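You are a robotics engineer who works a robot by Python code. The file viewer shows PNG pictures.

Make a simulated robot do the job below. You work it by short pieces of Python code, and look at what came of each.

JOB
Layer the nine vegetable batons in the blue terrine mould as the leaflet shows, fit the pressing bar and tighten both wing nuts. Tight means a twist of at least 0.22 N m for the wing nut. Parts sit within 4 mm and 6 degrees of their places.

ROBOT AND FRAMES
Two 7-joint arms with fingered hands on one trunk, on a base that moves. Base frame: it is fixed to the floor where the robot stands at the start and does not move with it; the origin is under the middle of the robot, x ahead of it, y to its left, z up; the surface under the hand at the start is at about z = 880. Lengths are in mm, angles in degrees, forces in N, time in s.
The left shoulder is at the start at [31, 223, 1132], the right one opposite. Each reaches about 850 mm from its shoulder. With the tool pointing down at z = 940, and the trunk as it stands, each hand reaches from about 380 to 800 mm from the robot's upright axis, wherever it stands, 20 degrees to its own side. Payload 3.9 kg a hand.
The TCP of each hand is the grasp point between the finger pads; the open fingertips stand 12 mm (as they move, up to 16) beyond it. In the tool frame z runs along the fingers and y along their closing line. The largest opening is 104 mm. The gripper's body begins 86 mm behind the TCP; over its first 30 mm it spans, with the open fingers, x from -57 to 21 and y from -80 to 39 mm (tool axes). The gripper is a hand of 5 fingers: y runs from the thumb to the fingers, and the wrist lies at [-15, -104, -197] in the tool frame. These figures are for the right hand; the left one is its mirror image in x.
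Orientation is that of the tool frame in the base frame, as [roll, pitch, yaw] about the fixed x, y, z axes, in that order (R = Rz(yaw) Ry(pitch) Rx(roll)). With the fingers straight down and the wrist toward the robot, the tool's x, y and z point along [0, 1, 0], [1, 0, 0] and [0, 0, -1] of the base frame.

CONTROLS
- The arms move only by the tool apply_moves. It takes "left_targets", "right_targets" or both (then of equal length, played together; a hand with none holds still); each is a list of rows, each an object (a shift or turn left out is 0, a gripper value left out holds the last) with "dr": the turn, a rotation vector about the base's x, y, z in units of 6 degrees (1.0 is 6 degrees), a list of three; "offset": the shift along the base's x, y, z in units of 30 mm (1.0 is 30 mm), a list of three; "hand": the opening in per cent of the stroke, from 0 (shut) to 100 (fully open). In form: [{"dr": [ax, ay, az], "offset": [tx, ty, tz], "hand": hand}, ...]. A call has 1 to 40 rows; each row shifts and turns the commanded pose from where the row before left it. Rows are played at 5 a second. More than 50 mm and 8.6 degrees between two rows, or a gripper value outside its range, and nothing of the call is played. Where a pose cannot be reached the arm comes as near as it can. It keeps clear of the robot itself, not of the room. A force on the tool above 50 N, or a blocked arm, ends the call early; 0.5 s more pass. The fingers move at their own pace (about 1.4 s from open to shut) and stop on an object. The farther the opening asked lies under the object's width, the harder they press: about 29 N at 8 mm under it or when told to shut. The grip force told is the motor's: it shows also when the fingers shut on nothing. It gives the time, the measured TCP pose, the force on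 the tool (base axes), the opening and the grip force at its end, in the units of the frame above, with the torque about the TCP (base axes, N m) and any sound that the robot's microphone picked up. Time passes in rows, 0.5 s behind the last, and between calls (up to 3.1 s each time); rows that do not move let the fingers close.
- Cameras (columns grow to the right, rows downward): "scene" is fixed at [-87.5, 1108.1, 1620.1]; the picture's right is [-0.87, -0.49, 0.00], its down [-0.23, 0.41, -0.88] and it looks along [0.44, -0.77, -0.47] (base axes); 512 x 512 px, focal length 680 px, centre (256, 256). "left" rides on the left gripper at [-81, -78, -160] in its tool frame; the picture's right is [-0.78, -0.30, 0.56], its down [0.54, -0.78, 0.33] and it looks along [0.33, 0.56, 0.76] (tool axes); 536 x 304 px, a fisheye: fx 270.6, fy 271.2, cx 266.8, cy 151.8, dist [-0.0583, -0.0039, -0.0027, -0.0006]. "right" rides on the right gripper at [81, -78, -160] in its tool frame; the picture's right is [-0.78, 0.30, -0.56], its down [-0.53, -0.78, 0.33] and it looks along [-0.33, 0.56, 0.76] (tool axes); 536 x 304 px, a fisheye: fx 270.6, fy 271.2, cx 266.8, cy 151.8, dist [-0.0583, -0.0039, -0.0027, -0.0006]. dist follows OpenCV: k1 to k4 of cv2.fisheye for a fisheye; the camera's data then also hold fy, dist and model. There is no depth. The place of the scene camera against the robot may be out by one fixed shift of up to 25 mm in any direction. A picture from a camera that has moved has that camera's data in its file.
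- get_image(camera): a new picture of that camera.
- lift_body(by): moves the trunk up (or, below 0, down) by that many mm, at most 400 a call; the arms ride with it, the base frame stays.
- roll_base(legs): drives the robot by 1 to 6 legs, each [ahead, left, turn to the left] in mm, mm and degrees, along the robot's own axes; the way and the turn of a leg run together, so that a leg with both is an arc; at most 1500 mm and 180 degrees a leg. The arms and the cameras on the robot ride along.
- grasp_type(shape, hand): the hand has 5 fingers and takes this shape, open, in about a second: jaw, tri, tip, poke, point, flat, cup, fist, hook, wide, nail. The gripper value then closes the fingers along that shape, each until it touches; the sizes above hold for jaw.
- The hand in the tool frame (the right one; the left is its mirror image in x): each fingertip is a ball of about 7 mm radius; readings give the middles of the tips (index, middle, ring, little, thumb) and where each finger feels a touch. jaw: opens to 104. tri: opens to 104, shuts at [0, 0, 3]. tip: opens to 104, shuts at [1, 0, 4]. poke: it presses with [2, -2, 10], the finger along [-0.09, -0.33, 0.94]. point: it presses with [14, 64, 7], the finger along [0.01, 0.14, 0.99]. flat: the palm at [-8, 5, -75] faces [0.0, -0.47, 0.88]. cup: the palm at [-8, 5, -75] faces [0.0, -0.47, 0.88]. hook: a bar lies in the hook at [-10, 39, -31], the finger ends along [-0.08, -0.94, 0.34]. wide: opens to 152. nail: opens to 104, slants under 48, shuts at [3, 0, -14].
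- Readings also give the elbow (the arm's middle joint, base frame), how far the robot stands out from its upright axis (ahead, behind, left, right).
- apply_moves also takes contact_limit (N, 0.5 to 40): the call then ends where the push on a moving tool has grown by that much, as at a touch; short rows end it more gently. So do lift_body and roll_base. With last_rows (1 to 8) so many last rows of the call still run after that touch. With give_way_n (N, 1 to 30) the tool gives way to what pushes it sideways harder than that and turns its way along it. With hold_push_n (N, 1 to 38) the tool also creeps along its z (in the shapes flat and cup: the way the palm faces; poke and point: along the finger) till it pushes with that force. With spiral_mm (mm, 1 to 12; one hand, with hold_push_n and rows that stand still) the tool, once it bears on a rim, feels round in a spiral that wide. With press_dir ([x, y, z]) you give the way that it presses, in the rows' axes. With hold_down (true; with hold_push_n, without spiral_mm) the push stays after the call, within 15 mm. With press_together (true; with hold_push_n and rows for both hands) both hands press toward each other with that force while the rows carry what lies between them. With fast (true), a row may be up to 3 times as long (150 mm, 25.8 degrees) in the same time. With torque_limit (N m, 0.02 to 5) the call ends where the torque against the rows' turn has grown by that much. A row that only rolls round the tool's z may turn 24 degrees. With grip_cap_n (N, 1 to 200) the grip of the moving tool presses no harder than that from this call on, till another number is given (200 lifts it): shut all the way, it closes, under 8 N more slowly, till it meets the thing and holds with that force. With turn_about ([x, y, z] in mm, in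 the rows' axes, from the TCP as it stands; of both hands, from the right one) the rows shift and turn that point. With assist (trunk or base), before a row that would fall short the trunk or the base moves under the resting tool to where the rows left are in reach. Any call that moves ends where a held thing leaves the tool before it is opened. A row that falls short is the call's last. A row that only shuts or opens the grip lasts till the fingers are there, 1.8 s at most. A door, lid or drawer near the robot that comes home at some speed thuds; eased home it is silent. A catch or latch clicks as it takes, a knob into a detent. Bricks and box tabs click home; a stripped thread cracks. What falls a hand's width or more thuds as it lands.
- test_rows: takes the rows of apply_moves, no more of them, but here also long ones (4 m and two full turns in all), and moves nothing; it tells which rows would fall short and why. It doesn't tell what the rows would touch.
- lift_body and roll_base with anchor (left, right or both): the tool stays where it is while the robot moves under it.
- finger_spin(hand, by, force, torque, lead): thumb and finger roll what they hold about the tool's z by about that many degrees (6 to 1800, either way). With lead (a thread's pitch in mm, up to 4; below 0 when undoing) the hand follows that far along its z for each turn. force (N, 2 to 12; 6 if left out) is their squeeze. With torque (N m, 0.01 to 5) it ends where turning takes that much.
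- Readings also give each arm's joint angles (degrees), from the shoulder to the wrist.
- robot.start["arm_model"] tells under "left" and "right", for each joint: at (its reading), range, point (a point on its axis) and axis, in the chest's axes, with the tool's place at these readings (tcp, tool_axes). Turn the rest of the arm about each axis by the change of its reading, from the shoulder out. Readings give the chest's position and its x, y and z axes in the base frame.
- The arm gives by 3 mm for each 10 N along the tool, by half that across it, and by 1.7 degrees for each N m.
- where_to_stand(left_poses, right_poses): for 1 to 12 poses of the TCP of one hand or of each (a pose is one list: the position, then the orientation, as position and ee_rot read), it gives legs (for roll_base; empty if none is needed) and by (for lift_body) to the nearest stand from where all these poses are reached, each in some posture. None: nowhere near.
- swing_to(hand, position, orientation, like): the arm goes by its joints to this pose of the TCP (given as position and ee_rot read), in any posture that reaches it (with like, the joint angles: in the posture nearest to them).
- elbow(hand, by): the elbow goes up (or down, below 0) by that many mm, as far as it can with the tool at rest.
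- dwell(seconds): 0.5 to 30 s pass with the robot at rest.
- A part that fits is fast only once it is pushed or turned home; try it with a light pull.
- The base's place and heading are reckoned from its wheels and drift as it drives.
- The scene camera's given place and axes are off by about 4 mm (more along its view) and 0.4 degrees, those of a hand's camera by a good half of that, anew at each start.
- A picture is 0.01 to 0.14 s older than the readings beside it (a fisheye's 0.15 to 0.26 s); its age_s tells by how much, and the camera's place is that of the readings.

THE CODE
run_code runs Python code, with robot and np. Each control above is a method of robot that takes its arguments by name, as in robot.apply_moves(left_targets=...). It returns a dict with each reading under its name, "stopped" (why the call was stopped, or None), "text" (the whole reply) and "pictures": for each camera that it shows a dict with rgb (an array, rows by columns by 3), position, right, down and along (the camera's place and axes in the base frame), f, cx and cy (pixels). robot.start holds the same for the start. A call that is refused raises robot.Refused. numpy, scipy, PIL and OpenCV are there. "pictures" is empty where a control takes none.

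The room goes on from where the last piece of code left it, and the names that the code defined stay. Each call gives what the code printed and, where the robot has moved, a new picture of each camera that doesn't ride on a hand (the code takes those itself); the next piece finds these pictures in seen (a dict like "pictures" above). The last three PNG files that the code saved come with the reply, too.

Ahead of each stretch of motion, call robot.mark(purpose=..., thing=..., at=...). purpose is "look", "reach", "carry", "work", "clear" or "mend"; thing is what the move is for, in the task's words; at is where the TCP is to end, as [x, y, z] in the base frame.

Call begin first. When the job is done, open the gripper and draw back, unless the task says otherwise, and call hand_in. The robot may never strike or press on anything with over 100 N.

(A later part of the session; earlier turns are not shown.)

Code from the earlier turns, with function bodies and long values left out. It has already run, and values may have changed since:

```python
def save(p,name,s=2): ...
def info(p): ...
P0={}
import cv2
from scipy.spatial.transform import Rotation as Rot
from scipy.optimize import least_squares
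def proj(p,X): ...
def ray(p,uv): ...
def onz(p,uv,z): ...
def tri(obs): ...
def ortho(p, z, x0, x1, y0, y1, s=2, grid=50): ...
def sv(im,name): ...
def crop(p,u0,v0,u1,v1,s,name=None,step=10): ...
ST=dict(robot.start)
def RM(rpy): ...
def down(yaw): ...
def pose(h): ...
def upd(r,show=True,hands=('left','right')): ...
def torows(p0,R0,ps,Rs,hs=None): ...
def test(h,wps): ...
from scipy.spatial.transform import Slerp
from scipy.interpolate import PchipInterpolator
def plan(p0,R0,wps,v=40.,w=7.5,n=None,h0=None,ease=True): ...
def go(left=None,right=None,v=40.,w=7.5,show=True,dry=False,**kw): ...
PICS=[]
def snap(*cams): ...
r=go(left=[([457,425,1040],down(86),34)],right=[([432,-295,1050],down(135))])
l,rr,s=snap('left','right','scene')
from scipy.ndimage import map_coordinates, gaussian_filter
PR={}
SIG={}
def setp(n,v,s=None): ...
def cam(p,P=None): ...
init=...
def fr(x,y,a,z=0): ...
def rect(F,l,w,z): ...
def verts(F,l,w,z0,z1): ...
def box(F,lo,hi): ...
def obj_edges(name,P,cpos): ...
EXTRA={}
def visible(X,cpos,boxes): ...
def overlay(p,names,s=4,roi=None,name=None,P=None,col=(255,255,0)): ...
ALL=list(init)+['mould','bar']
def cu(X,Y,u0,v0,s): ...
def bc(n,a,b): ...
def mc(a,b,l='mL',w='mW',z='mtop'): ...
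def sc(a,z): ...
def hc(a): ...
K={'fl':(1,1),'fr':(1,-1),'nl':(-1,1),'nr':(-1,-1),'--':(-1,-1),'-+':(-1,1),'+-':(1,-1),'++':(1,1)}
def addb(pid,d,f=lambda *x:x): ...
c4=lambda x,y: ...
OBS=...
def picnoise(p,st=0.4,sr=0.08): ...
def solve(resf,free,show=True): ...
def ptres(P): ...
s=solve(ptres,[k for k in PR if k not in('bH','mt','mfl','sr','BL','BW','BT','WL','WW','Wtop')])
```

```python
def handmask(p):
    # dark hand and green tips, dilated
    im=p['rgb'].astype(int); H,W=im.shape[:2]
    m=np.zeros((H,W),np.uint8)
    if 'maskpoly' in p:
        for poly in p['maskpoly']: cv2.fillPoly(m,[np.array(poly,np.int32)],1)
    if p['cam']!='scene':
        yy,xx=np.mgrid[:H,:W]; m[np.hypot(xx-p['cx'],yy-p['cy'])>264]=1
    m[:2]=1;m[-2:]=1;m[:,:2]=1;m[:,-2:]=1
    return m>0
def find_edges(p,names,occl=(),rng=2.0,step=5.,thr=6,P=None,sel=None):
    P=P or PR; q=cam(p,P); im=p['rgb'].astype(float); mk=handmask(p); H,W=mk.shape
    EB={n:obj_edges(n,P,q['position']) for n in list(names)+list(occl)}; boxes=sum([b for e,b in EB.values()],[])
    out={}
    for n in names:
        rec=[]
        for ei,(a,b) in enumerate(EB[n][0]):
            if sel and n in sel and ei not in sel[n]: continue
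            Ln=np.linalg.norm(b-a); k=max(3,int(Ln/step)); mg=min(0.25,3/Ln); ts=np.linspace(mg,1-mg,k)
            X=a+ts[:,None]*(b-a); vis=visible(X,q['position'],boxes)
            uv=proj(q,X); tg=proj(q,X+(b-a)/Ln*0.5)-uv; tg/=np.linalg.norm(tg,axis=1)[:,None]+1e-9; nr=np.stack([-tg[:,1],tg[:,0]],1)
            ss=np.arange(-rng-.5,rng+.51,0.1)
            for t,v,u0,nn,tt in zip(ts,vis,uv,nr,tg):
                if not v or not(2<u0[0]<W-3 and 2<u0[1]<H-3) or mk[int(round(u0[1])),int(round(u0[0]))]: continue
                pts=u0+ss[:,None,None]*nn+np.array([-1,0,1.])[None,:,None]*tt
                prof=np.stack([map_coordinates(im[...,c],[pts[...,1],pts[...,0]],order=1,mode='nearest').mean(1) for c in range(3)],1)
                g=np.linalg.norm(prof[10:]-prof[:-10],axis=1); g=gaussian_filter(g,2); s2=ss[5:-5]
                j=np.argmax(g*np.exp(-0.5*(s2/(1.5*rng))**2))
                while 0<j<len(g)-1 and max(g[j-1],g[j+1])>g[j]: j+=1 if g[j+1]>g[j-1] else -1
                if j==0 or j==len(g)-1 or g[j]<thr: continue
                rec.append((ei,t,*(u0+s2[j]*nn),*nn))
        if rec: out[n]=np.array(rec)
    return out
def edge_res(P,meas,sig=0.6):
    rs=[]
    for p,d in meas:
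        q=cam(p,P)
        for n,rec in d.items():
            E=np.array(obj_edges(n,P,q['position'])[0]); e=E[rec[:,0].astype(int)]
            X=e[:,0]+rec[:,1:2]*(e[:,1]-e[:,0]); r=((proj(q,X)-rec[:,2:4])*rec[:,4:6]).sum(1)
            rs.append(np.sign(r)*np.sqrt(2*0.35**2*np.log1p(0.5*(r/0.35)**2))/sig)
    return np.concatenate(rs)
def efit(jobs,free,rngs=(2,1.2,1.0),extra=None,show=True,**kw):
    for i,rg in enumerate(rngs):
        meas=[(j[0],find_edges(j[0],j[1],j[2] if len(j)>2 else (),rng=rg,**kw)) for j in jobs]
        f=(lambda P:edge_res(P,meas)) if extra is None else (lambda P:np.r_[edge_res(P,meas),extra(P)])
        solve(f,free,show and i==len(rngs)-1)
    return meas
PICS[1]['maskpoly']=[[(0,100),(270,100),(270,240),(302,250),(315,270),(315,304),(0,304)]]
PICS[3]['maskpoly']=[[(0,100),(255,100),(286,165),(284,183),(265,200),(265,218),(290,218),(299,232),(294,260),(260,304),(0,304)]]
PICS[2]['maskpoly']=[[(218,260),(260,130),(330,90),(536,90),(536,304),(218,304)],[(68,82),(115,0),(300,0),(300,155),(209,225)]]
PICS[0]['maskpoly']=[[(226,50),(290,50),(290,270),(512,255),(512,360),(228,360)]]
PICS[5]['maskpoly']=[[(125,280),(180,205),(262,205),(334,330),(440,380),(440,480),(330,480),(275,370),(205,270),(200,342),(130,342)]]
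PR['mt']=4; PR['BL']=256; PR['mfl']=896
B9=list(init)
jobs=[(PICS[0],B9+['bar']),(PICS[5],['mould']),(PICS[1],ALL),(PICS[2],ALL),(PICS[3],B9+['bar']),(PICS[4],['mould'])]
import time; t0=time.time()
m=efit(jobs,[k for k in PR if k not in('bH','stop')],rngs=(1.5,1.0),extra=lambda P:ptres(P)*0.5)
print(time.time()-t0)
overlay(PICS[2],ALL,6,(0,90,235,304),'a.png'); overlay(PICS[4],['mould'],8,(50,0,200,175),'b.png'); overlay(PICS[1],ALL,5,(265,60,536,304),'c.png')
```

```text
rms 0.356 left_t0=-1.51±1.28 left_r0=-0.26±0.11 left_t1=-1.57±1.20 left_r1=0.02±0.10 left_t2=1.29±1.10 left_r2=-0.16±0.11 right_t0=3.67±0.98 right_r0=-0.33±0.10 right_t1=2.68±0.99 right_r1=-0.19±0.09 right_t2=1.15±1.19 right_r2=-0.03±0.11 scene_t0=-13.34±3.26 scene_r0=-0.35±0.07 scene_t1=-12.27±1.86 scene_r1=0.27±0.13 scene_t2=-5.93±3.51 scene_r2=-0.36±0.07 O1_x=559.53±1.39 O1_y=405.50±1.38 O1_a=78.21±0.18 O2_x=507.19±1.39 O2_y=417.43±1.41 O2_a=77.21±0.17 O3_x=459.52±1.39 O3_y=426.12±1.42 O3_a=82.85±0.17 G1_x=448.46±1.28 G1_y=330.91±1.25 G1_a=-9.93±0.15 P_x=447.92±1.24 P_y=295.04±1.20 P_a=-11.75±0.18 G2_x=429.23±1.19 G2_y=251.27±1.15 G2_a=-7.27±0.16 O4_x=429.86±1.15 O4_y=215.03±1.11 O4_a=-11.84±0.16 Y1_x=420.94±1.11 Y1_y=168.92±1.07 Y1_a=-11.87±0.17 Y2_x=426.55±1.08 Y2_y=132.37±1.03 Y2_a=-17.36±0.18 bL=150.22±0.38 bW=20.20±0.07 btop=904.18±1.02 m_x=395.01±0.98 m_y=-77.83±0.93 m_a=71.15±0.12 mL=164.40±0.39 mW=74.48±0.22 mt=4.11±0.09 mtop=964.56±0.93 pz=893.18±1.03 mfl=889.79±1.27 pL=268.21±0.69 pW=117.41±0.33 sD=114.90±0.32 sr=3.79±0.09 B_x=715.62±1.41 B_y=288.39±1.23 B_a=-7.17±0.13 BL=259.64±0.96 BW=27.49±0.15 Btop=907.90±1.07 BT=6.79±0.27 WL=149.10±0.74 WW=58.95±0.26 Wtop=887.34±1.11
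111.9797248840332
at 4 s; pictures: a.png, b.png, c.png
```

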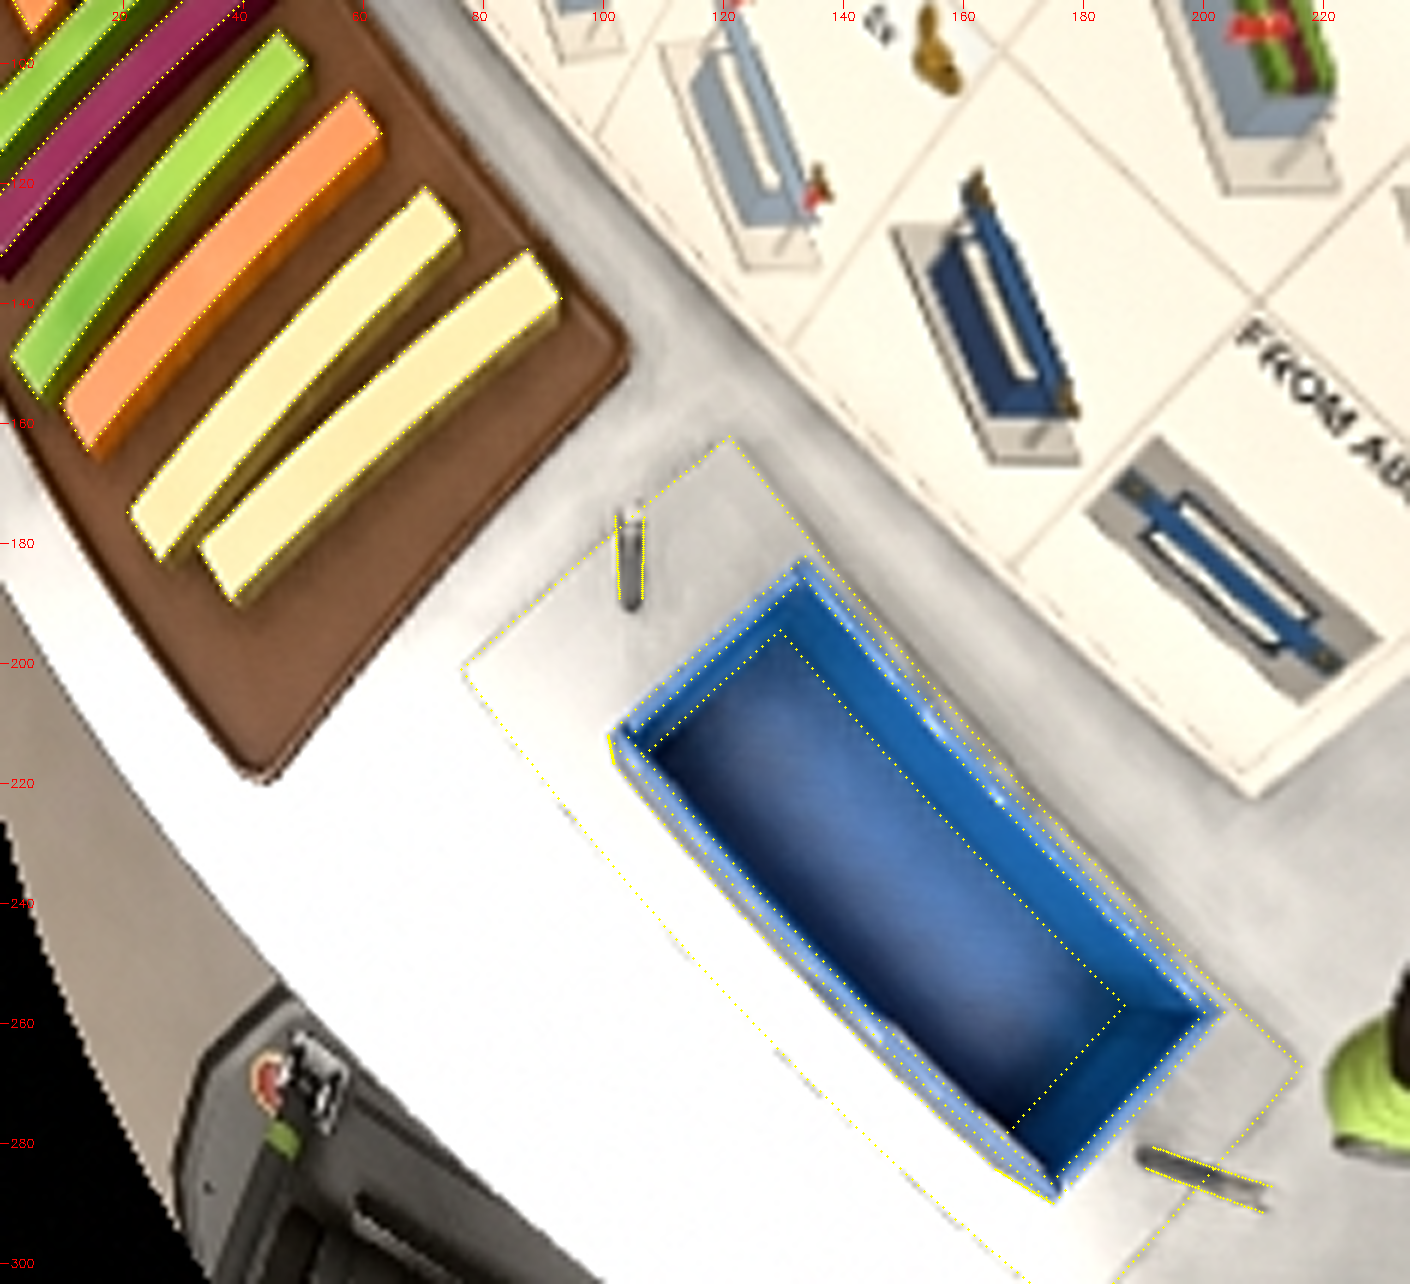

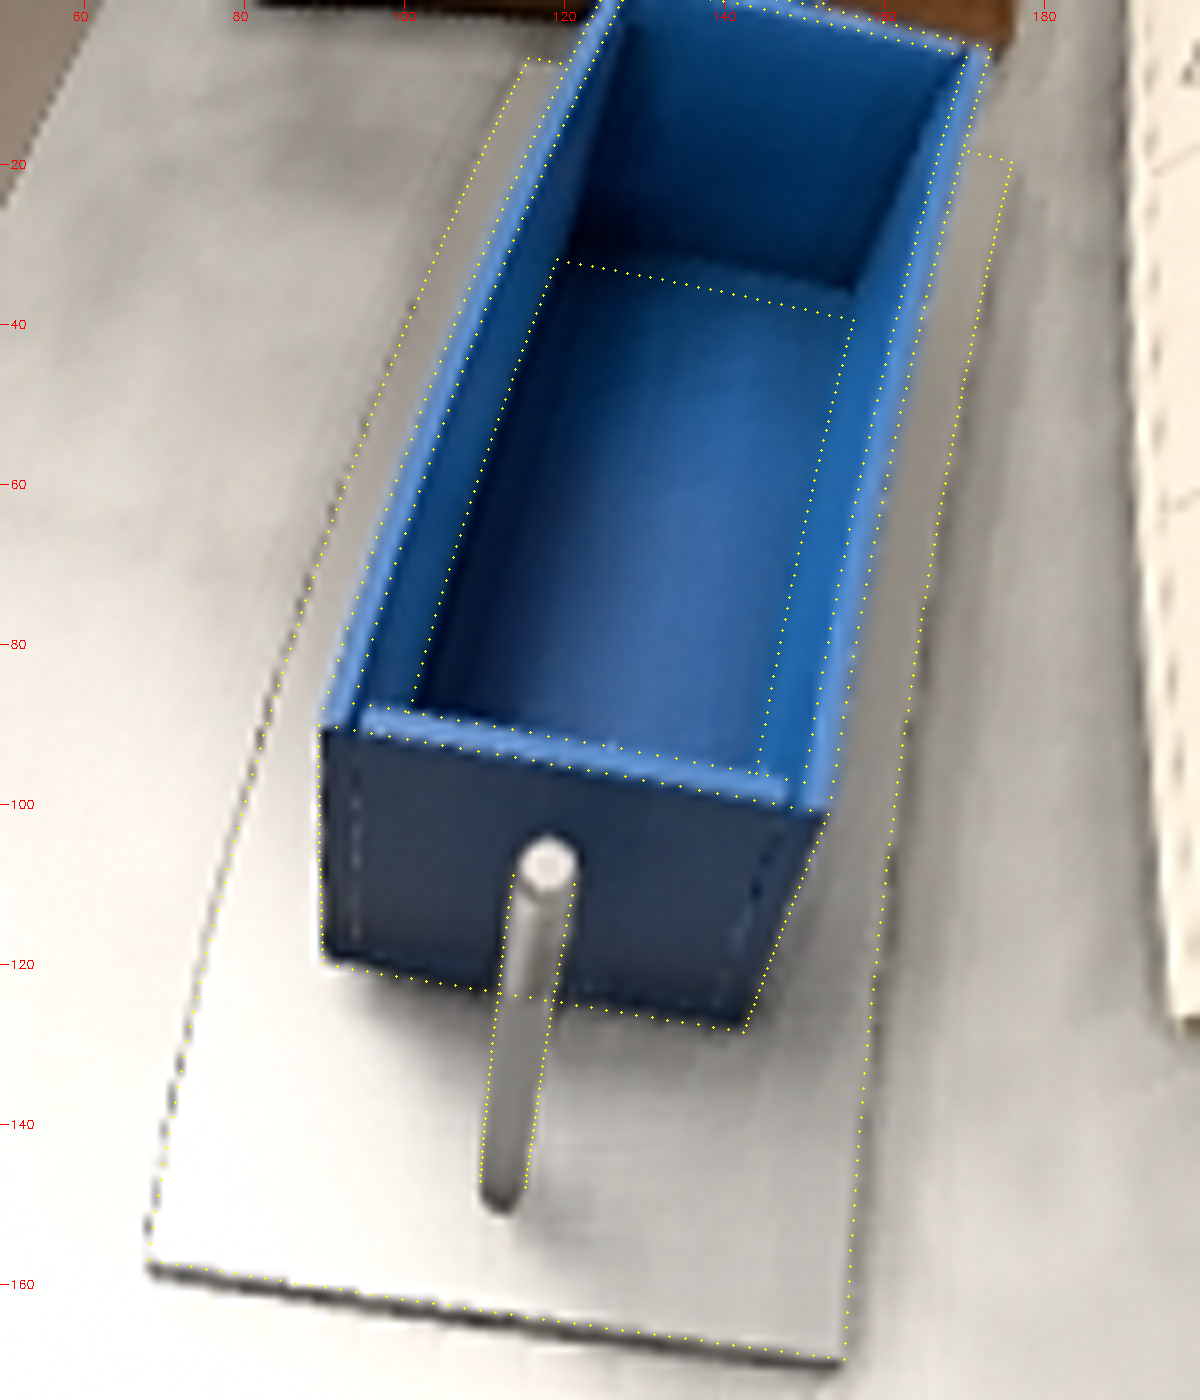

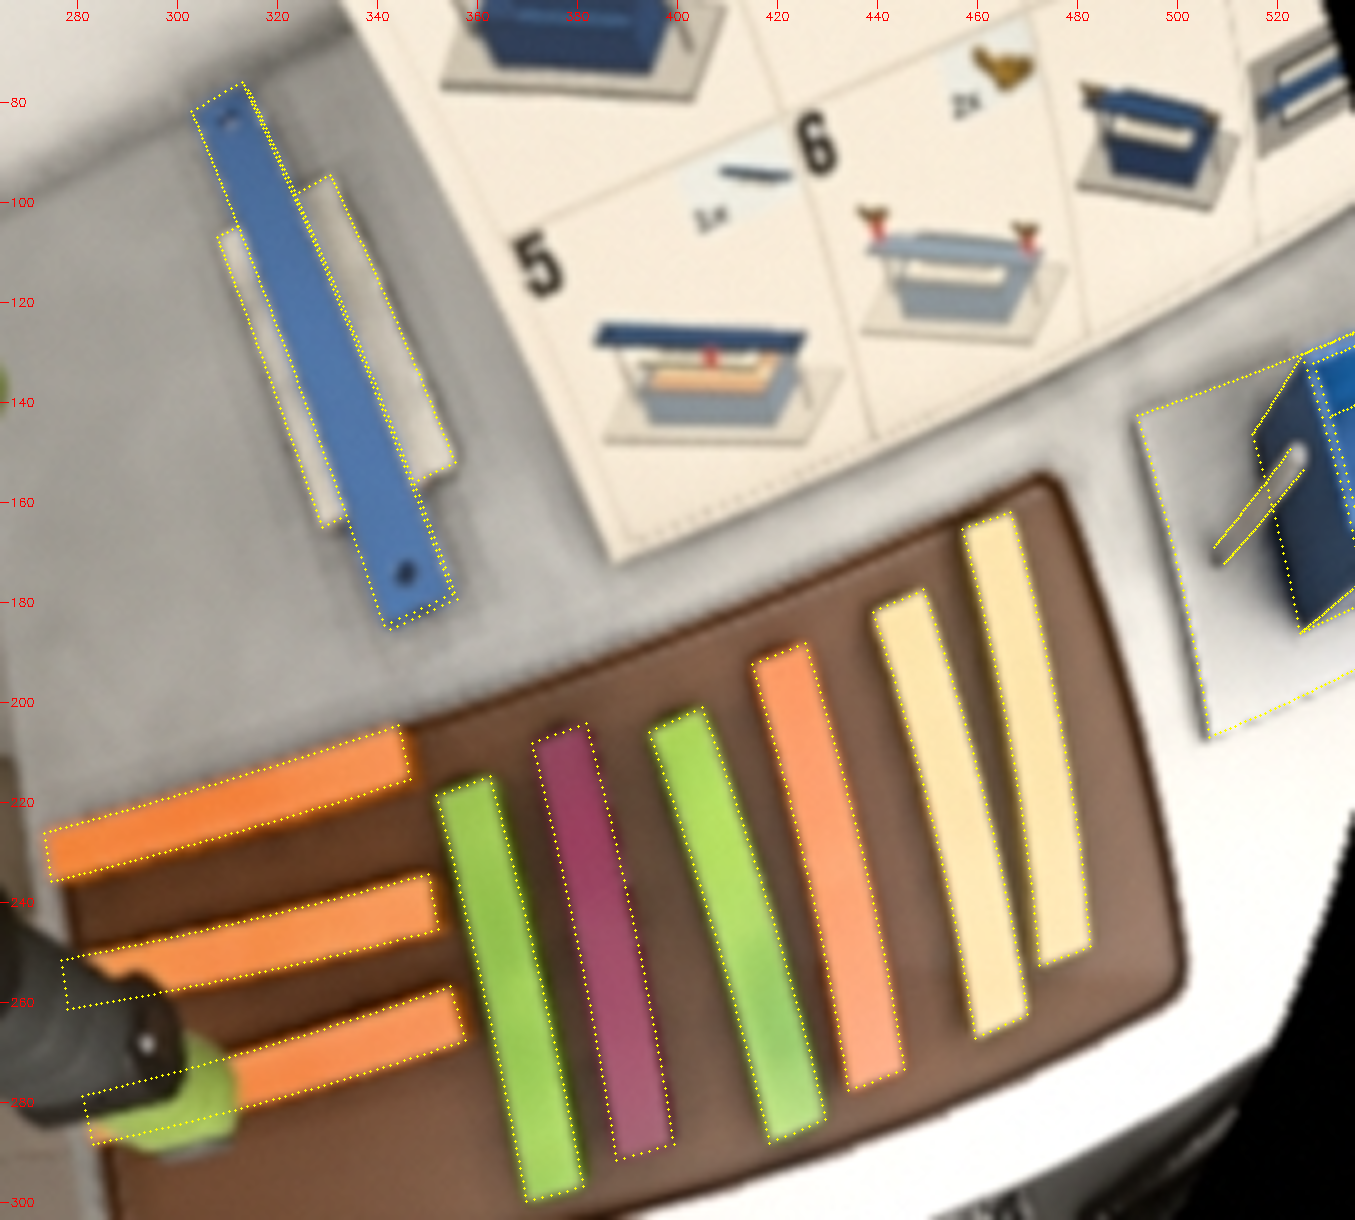

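```python
PR['mfl']=897.; 
robot.mark(purpose='reach',thing='orange baton',at=[459.5,426.1,901])
r=go(left=[([459.5,426.1,935],down(82.85),30)])
print(r['left_fingertips'])
l,s=snap('left','scene')
def tips(h):
    p,Q=pose(h); return p+Q.apply(np.array(ST[h+'_fingertips']))
def drawtips(im,p,h,u0,v0,s,T=None):
    q=cam(p)
    for X in (tips(h) if T is None else T):
        u,v=proj(q,X); rad=7*q['f']/np.linalg.norm(X-q['position'])
        cv2.circle(im,(int((u-u0+.5)*s),int((v-v0+.5)*s)),int(rad*s),(255,0,255),1)
    return im
sv(drawtips(overlay(l,B9,4,(170,0,536,304)),l,'left',170,0,4),'a.png')
sv(drawtips(overlay(s,B9,6,(80,290,280,460)),s,'left',80,290,6),'b.png')
```

```text
t 5.0 stopped: None
  left [461.0, 425.4, 934.7] [-179.8, -0.1, 83.0] F [-0.1, 0.6, -0.1] M [0.0, -0.01, -0.02] gap 31.0 grip 0.0
   left joints allow a turn about the tool's z of [170.0, -160.0]
[[-9.0, 24.2, 4.0], [7.9, 22.5, 4.0], [25.3, -6.7, -56.8], [36.3, -8.2, -61.9], [0.1, -23.3, 3.2]]
at 5 s; pictures: scene, a.png, b.png
```

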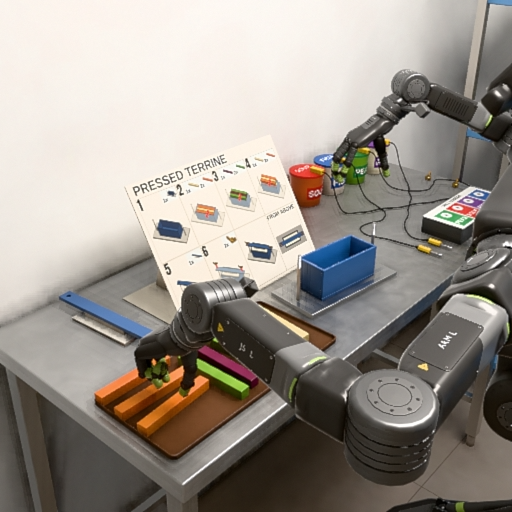

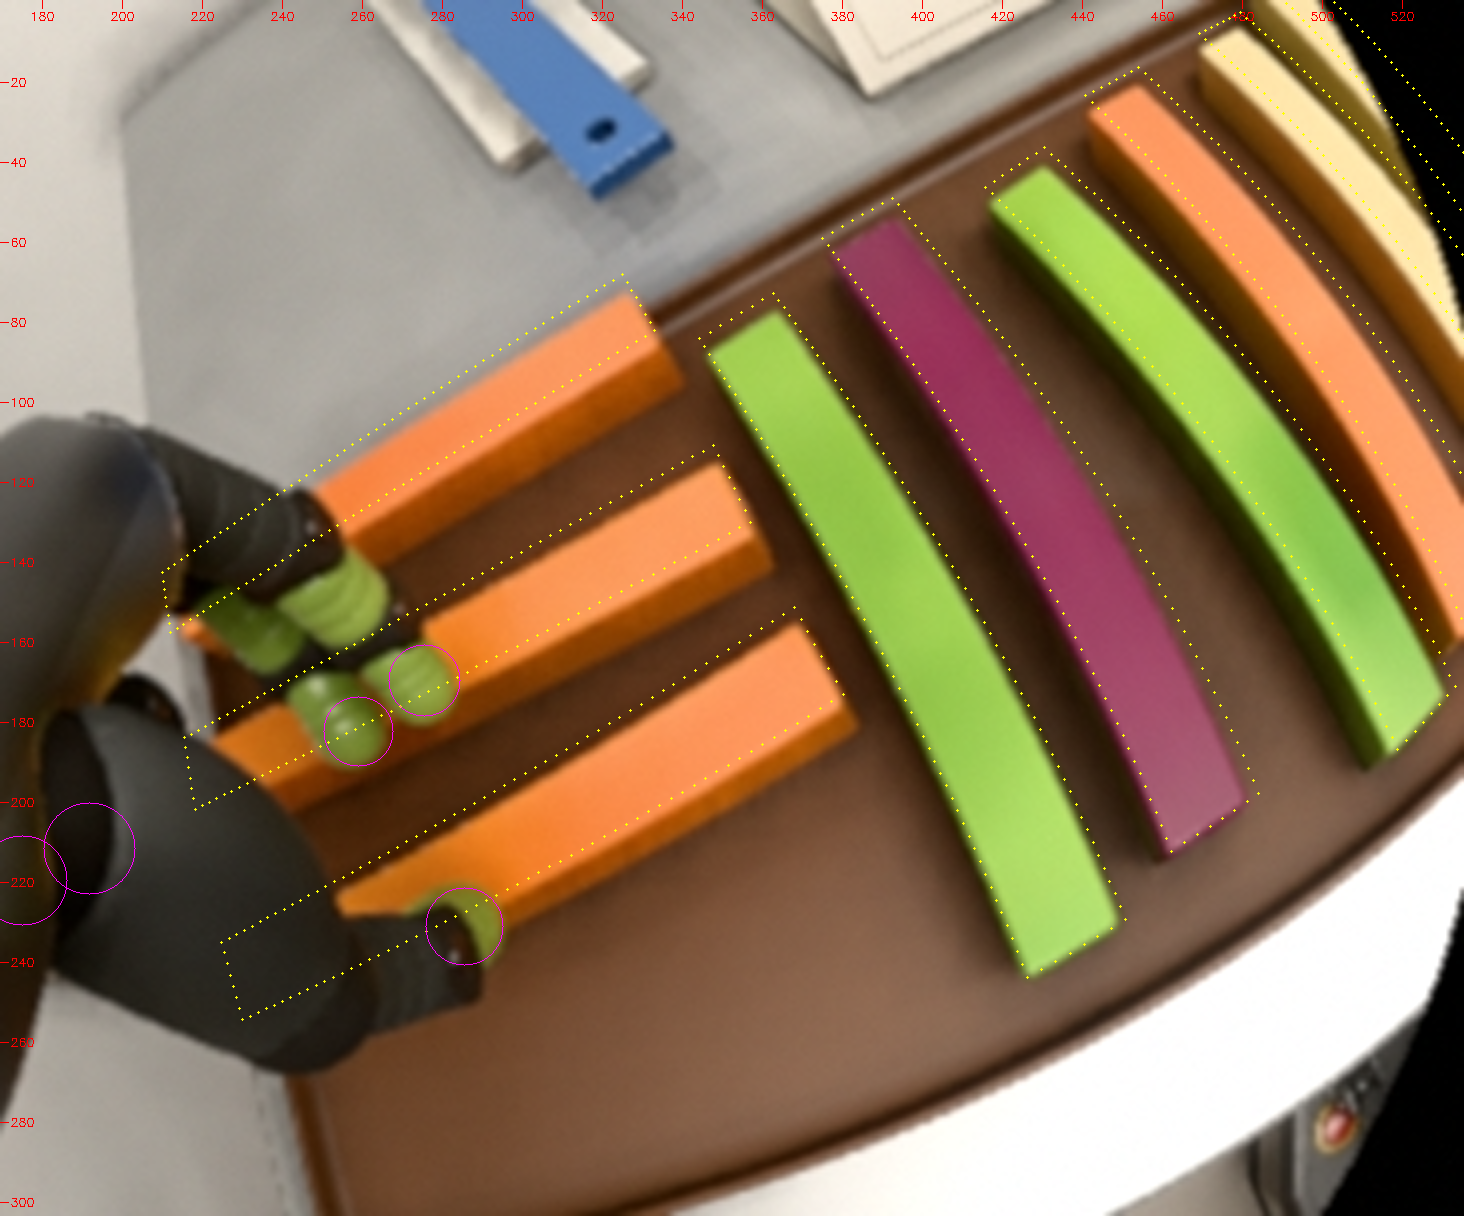

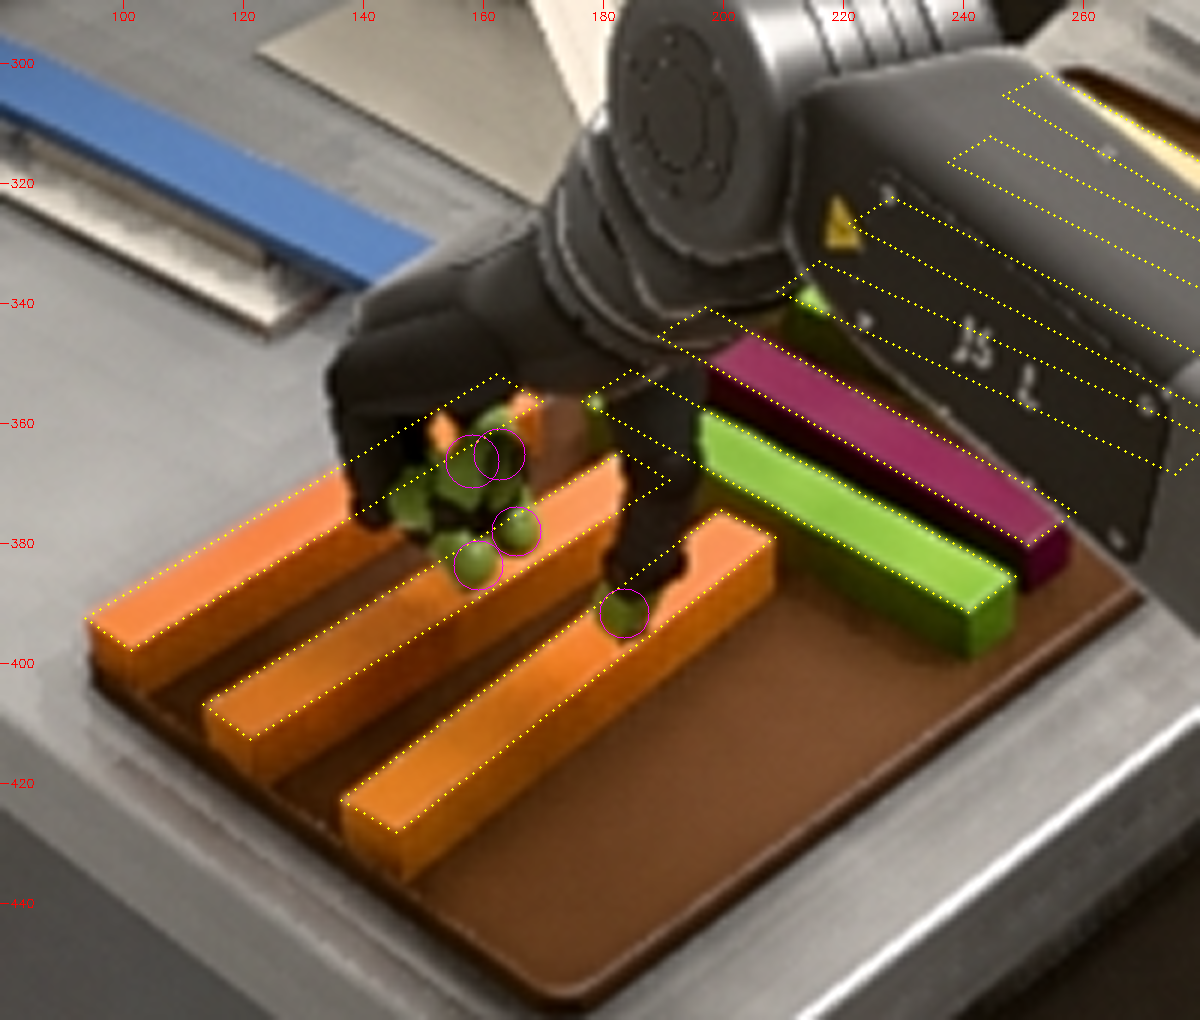

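```python
r=robot.get_image(camera='left'); print(r['text'])
l2,r2=snap('left','right')
print(info(l)); print(info(l2)); print(info(PICS[4])); print(info(r2))
print(np.abs(l2['rgb'].astype(int)-l['rgb']).mean(), np.abs(r2['rgb'].astype(int)-PICS[4]['rgb']).mean())
sv(drawtips(overlay(l2,B9,4,(170,0,536,304)),l2,'left',170,0,4),'a.png')
overlay(r2,['mould'],6,(50,0,200,185),'b.png')
```

```text
taken
{'position': array([ 373.4,  354.6, 1095.3]), 'right': array([-0.39, -0.73, -0.56]), 'down': array([-0.71,  0.62, -0.33]), 'along': array([ 0.59,  0.27, -0.76]), 'f': 270.6, 'cx': 266.8, 'cy': 151.8, 'fy': 271.2, 'dist': array([-0.06, -0.  , -0.  , -0.  ]), 'model': 'fisheye', 'age_s': 0.232, 'cam': 'left', 'id': 6, 'tcp': (array([461. , 425.4, 934.7]), Rotation.from_matrix(array([[ 0.12,  0.99, -0.  ],
                            [ 0.99, -0.12,  0.  ],
                            [ 0.  , -0.  , -1.  ]])))}
{'position': array([ 373.4,  354.6, 1095.3]), 'right': array([-0.39, -0.73, -0.56]), 'down': array([-0.71,  0.62, -0.33]), 'along': array([ 0.59,  0.27, -0.76]), 'f': 270.6, 'cx': 266.8, 'cy': 151.8, 'fy': 271.2, 'dist': array([-0.06, -0.  , -0.  , -0.  ]), 'model': 'fisheye', 'age_s': 0.232, 'cam': 'left', 'id': 8, 'tcp': (array([461. , 425.4, 934.7]), Rotation.from_matrix(array([[ 0.12,  0.99, -0.  ],
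                            [ 0.99, -0.12,  0.  ],
                            [ 0.  , -0.  , -1.  ]])))}
{'position': array([ 319.9, -294.9, 1213.5]), 'right': array([ 0.76, -0.34,  0.55]), 'down': array([-0.17, -0.93, -0.33]), 'along': array([ 0.63,  0.16, -0.76]), 'f': 270.6, 'cx': 266.8, 'cy': 151.8, 'fy': 271.2, 'dist': array([-0.06, -0.  , -0.  , -0.  ]), 'model': 'fisheye', 'age_s': 0.236, 'cam': 'right', 'id': 4, 'tcp': (array([ 429.9, -296.8, 1052.3]), Rotation.from_matrix(array([[-0.7 ,  0.71, -0.  ],
                            [ 0.71,  0.7 ,  0.  ],
                            [ 0.01, -0.  , -1.  ]])))}
{'position': array([ 319.7, -295. , 1213.7]), 'right': array([ 0.76, -0.34,  0.55]), 'down': array([-0.17, -0.93, -0.33]), 'along': array([ 0.63,  0.16, -0.76]), 'f': 270.6, 'cx': 266.8, 'cy': 151.8, 'fy': 271.2, 'dist': array([-0.06, -0.  , -0.  , -0.  ]), 'model': 'fisheye', 'age_s': 0.231, 'cam': 'right', 'id': 9, 'tcp': (array([ 429.7, -296.9, 1052.6]), Rotation.from_matrix(array([[-0.7 ,  0.71, -0.  ],
                            [ 0.71,  0.7 ,  0.  ],
                            [ 0.01, -0.  , -1.  ]])))}
3.7873482096098456 4.404619583006022
at 5 s; pictures: a.png, b.png
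```

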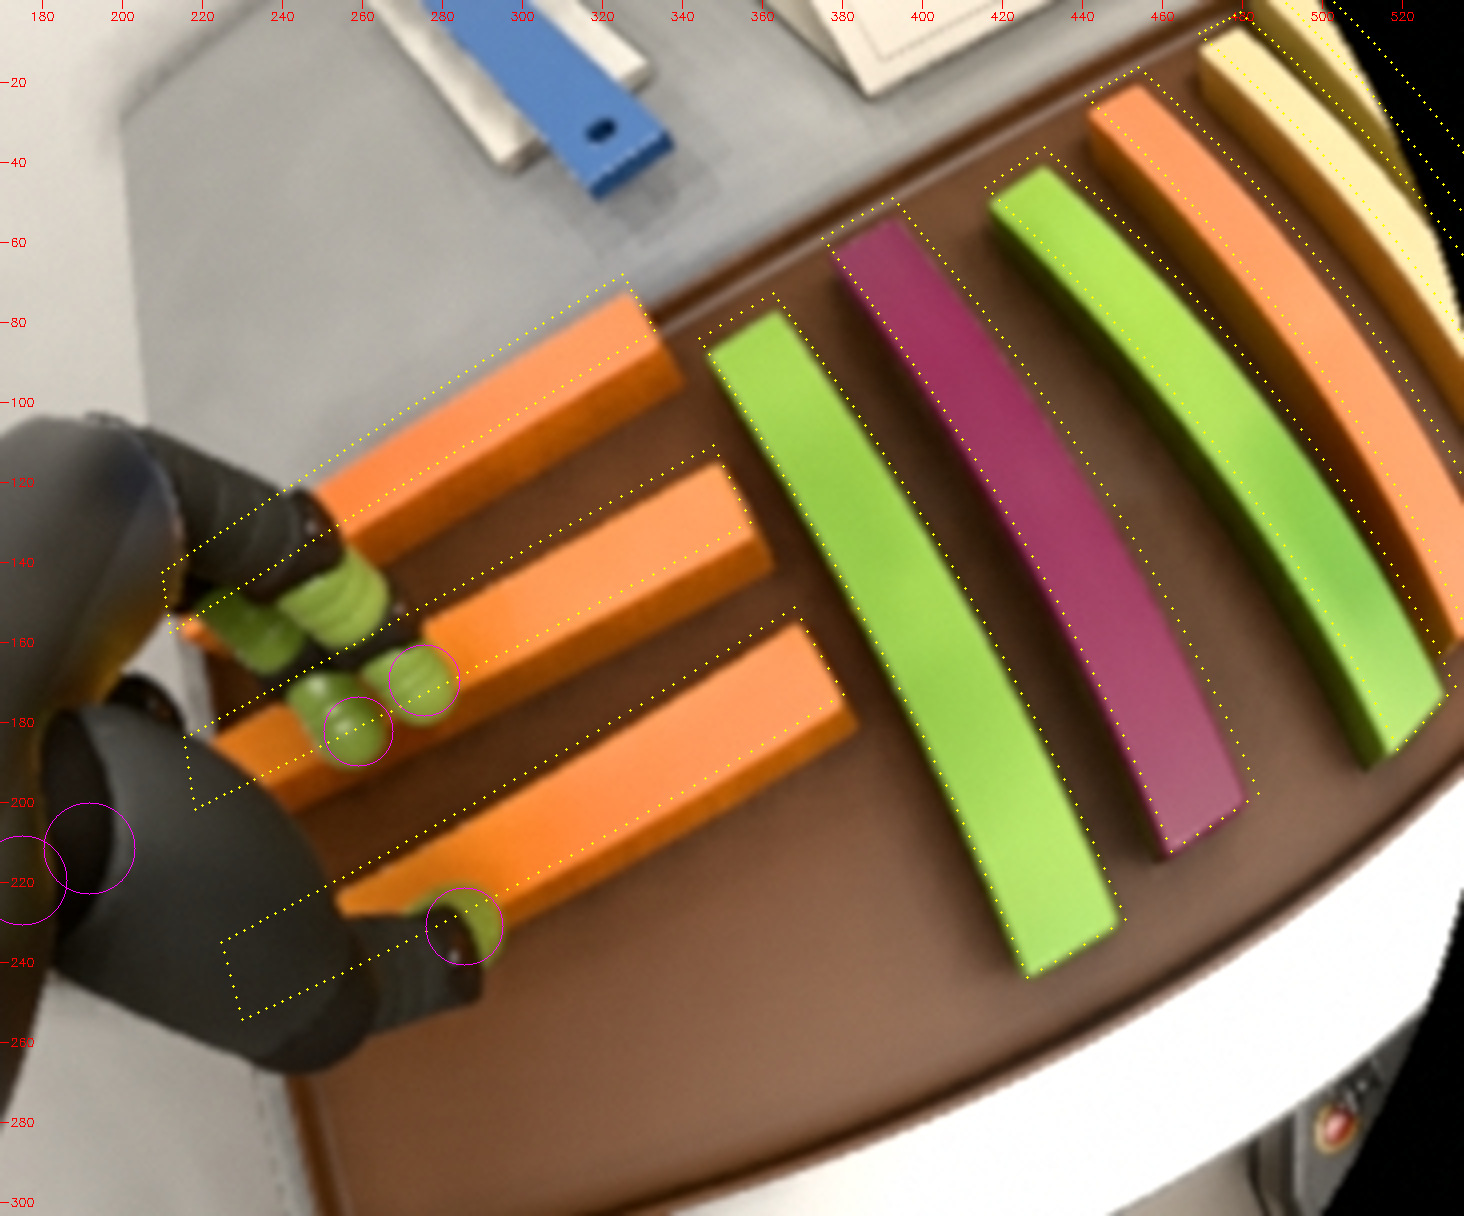

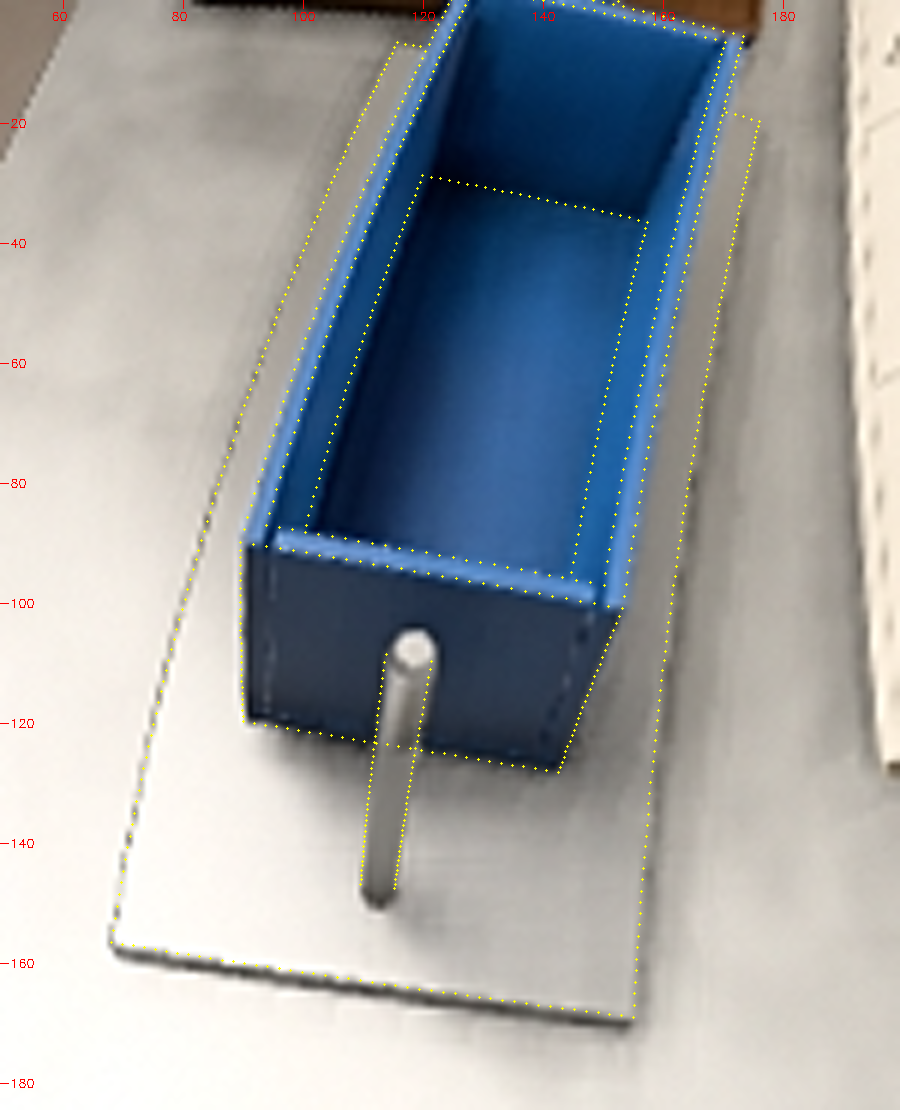

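```python
def rest(*cams,t=0.5,show=False):
    upd(robot.dwell(seconds=t),show)
    return snap(*cams)
l2,r2,s2=rest('left','right','scene',show=True)
sv(drawtips(overlay(l2,B9,4,(170,0,536,304)),l2,'left',170,0,4),'a.png')
```

```text
t 5.5 stopped: None
  left [460.8, 425.4, 934.9] [-179.8, -0.1, 83.0] F [0.5, 0.0, 0.7] M [-0.02, 0.0, 0.02] gap 30.9 grip 0.0
  right [429.6, -297.0, 1052.5] [-179.9, -0.3, 134.8] F [-0.3, -0.3, 0.0] M [0.0, -0.01, 0.02] gap 103.9 grip 0.1
   left_mean force [0.01, 0.04, 0.01]
   right_mean force [0.05, -0.23, 0.06]
at 6 s; pictures: scene, a.png
```

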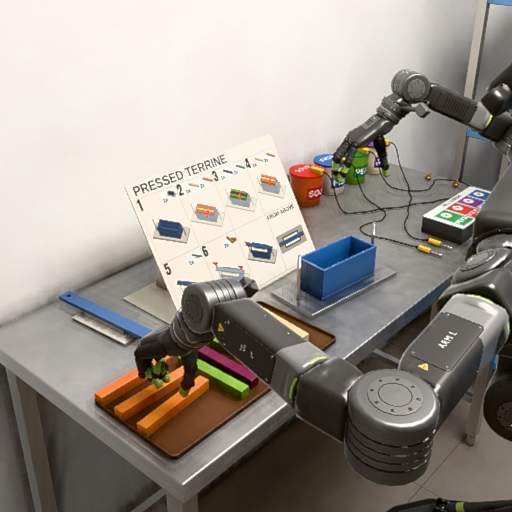

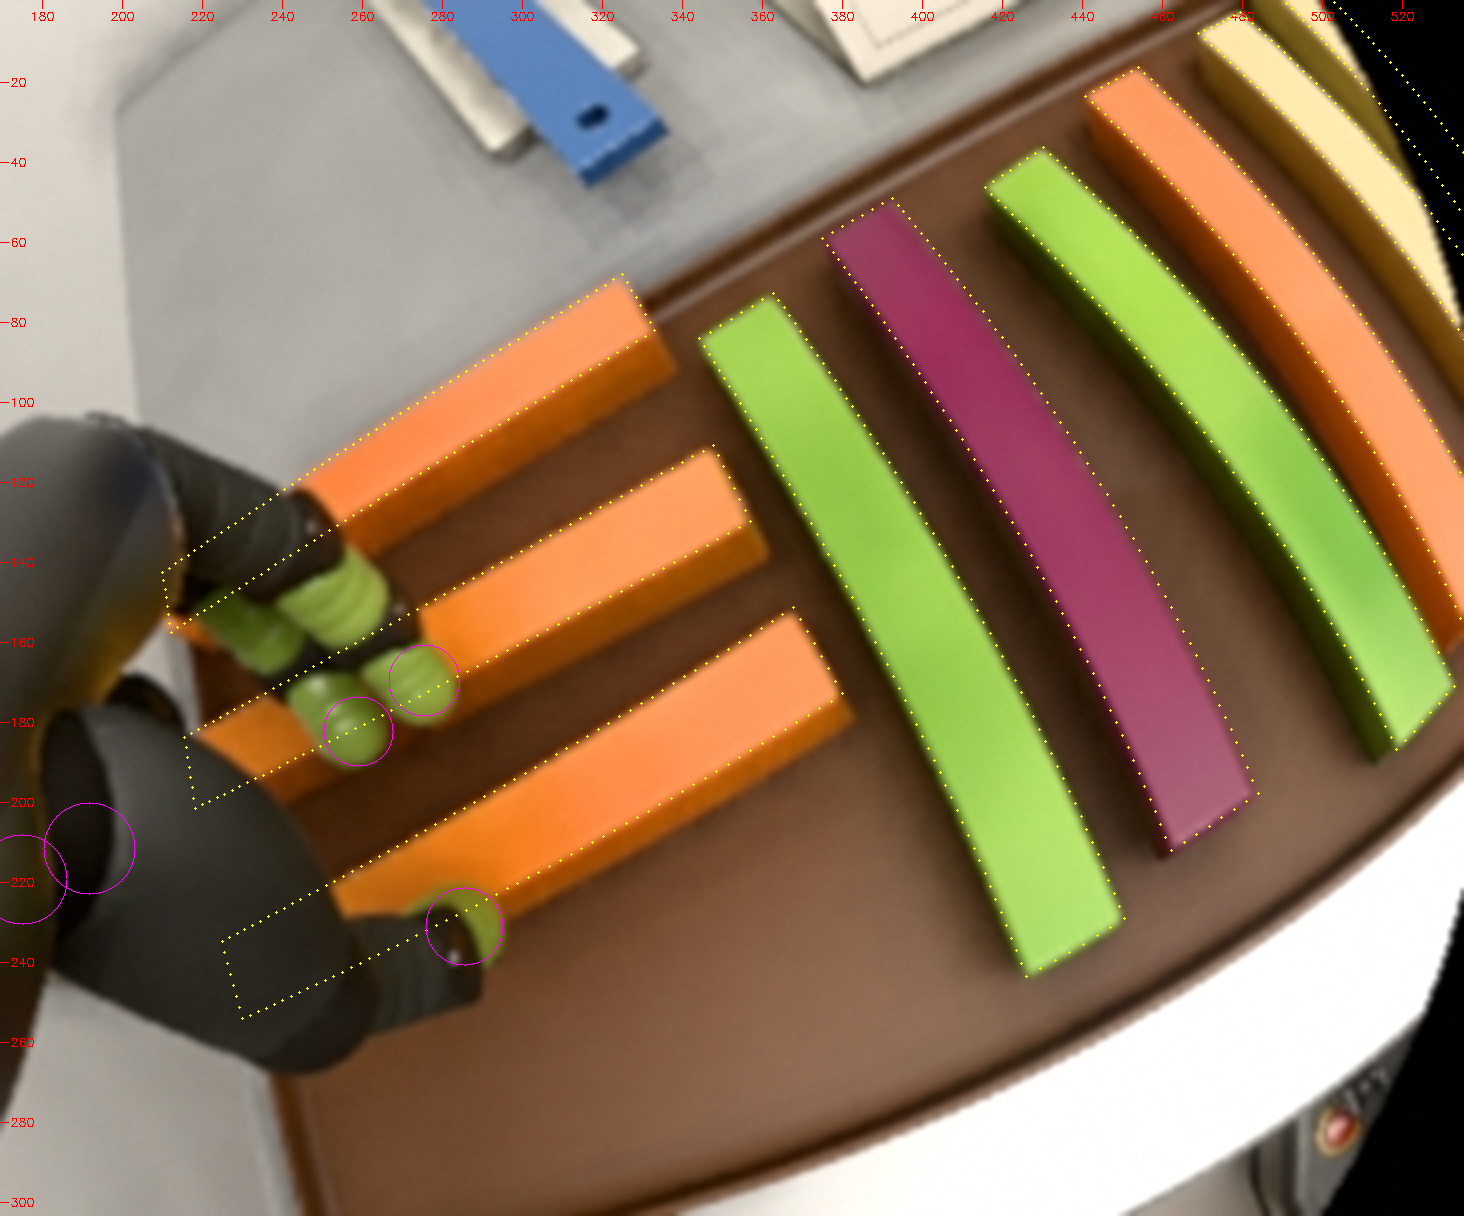

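```python
class Rec(dict):
    def __init__(s,d): super().__init__(d); s.used=set()
    def __getitem__(s,k): s.used.add(k); return dict.__getitem__(s,k)
def gn(blocks,free,iters=4,show=True,quiet=()):
    """blocks: list of (f(P)->res, robust scale or None, sigma)"""
    idx={k:i for i,k in enumerate(free)}; n=len(free)
    deps=[]
    for f,c,sg in blocks:
        R_=Rec(PR); f(R_); deps.append([k for k in R_.used if k in idx])
    for it in range(iters):
        H=np.zeros((n,n)); g=np.zeros(n); allr=[]
        for (f,c,sg),dp in zip(blocks,deps):
            r=f(PR); allr.append(r)
            if not dp: continue
            J=np.zeros((len(r),len(dp)))
            for j,k in enumerate(dp):
                v=PR[k]; PR[k]=v+1e-3; J[:,j]=(f(PR)-r)/1e-3; PR[k]=v
            w=(1/(1+0.5*(r/c)**2) if c else np.ones(len(r)))/sg**2
            ii=[idx[k] for k in dp]; H[np.ix_(ii,ii)]+=J.T@(J*w[:,None]); g[ii]+=J.T@(w*r)
        for k,i in idx.items():
            if k in SIG: H[i,i]+=1/SIG[k][1]**2; g[i]+=(PR[k]-SIG[k][0])/SIG[k][1]**2
            else: H[i,i]+=1e-4
        dx=-np.linalg.solve(H,g)
        for k,i in idx.items(): PR[k]+=float(dx[i])
    if show:
        sd=np.sqrt(np.diag(np.linalg.inv(H))); a=np.concatenate(allr)
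        print('n',len(a),'med',np.median(np.abs(a)).round(3),' '.join(f'{k}={PR[k]:.2f}±{sd[i]:.2f}' for k,i in idx.items() if not(k[0]=='p' and k[1].isdigit())))
def eblock(p,n,rec,sig=0.6):
    def f(P):
        q=cam(p,P); E=np.array(obj_edges(n,P,q['position'])[0]); e=E[rec[:,0].astype(int)]
        X=e[:,0]+rec[:,1:2]*(e[:,1]-e[:,0]); return ((proj(q,X)-rec[:,2:4])*rec[:,4:6]).sum(1)
    return (f,0.35,sig)
def pblock(p,fs,uvs,sig=0.7):
    return (lambda P:(proj(cam(p,P),np.array([f(P) for f in fs]))-np.array(uvs)).ravel(),1.5,sig)
def efit(jobs,free,rngs=(2,1.2,1.0),extra=(),show=True,**kw):
    for i,rg in enumerate(rngs):
        bl=list(extra)
        for j in jobs:
            for n,rec in find_edges(j[0],j[1],j[2] if len(j)>2 else (),rng=rg,**kw).items(): bl.append(eblock(j[0],n,rec))
        gn(bl,free,3,show and i==len(rngs)-1)
    return bl
def pkeys(p): return [f"p{p['id']}_{a}{i}" for a in 'tr' for i in range(3)]
for i in (3,4):
    for k in pkeys(PICS[i]): SIG[k]=(0,1.5 if '_t' in k else 0.25)
picnoise(l2,0.3,0.06); picnoise(r2,0.3,0.06)
l2['maskpoly']=[[(0,90),(200,100),(252,120),(287,163),(285,182),(265,195),(252,200),(256,222),(290,217),(299,232),(292,255),(250,272),(240,304),(0,304)]]
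s2['maskpoly']=[[(130,345),(175,295),(250,275),(340,350),(440,380),(440,490),(330,490),(250,365),(200,350),(196,398),(175,398),(150,390),(132,378)]]
PB=[pblock(PICS[i],[o[1] for o in OBS if o[0]==i],[o[2] for o in OBS if o[0]==i],1.0) for i in range(5)]
CAL=[(PICS[0],B9+['bar']),(s2,['mould']),(PICS[1],ALL),(PICS[2],ALL),(PICS[3],B9+['bar']),(PICS[4],['mould']),(l2,B9+['bar']),(r2,['mould'])]
SEL={'mould':list(range(24))}
# fingertips seen by the left camera
ft=tips('left'); TB=[pblock(l2,[lambda P,X=ft[0]:X,lambda P,X=ft[1]:X],[cu(421,688,170,0,4),cu(354,734,170,0,4)],0.8),pblock(s2,[lambda P,X=ft[0]:X,lambda P,X=ft[1]:X],[cu(516,531,80,290,6),cu(478,565,80,290,6)],0.6)]
t0=time.time()
bl=efit(CAL,[k for k in PR if k not in('bH','mfl')],rngs=(1.2,1.0),extra=PB+TB,sel=SEL)
print(time.time()-t0)
for p in (PICS[1],PICS[2],PICS[3],PICS[4],l2,r2): print(p['id'],np.array([PR[k] for k in pkeys(p)]))
```

```text
n 4931 med 0.111 left_t0=-0.81±0.54 left_r0=-0.22±0.09 left_t1=-1.86±0.54 left_r1=-0.00±0.08 left_t2=1.88±0.81 left_r2=-0.09±0.09 right_t0=3.45±0.87 right_r0=-0.33±0.08 right_t1=2.72±0.70 right_r1=-0.18±0.08 right_t2=1.65±1.02 right_r2=-0.03±0.08 scene_t0=-13.76±2.20 scene_r0=-0.37±0.06 scene_t1=-12.44±1.53 scene_r1=0.29±0.10 scene_t2=-3.80±1.83 scene_r2=-0.36±0.06 O1_x=559.67±0.54 O1_y=404.90±0.44 O1_a=78.18±0.14 O2_x=507.36±0.53 O2_y=416.78±0.43 O2_a=77.21±0.13 O3_x=459.79±0.52 O3_y=425.55±0.44 O3_a=82.80±0.13 G1_x=448.76±0.50 G1_y=330.53±0.40 G1_a=-9.92±0.11 P_x=448.24±0.51 P_y=294.44±0.41 P_a=-11.63±0.12 G2_x=429.58±0.50 G2_y=250.89±0.43 G2_a=-7.22±0.12 O4_x=430.19±0.52 O4_y=214.69±0.45 O4_a=-11.77±0.13 Y1_x=421.33±0.55 Y1_y=168.68±0.47 Y1_a=-11.82±0.14 Y2_x=426.87±0.57 Y2_y=132.16±0.49 Y2_a=-17.35±0.16 bL=149.98±0.23 bW=20.12±0.05 btop=903.91±0.66 m_x=395.40±0.70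 m_y=-77.90±0.61 m_a=71.14±0.09 mL=164.30±0.27 mW=74.45±0.15 mt=4.02±0.07 mtop=963.98±0.74 pz=892.48±0.76 pL=268.47±0.44 pW=117.41±0.22 sD=114.85±0.24 stop=996.64±1.32 sr=3.79±0.07 B_x=715.36±0.71 B_y=288.05±0.49 B_a=-7.17±0.10 BL=259.59±0.72 BW=27.45±0.12 Btop=907.62±0.70 BT=6.58±0.24 WL=148.87±0.62 WW=58.77±0.20 Wtop=887.24±0.73
11.723813772201538
1 [-0.13  0.22 -0.18 -0.1  -0.06 -0.02]
2 [ 0.06  0.25  0.04 -0.02 -0.   -0.06]
3 [-0.16 -0.47  0.53 -0.05  0.13 -0.13]
4 [ 0.25 -0.01  0.29 -0.02 -0.02  0.08]
10 [ 0.06 -0.15  0.12  0.05  0.02  0.01]
11 [ 0.03 -0.08  0.   -0.   -0.01  0.03]
at 6 s; pictures: none, as the robot has not moved
```

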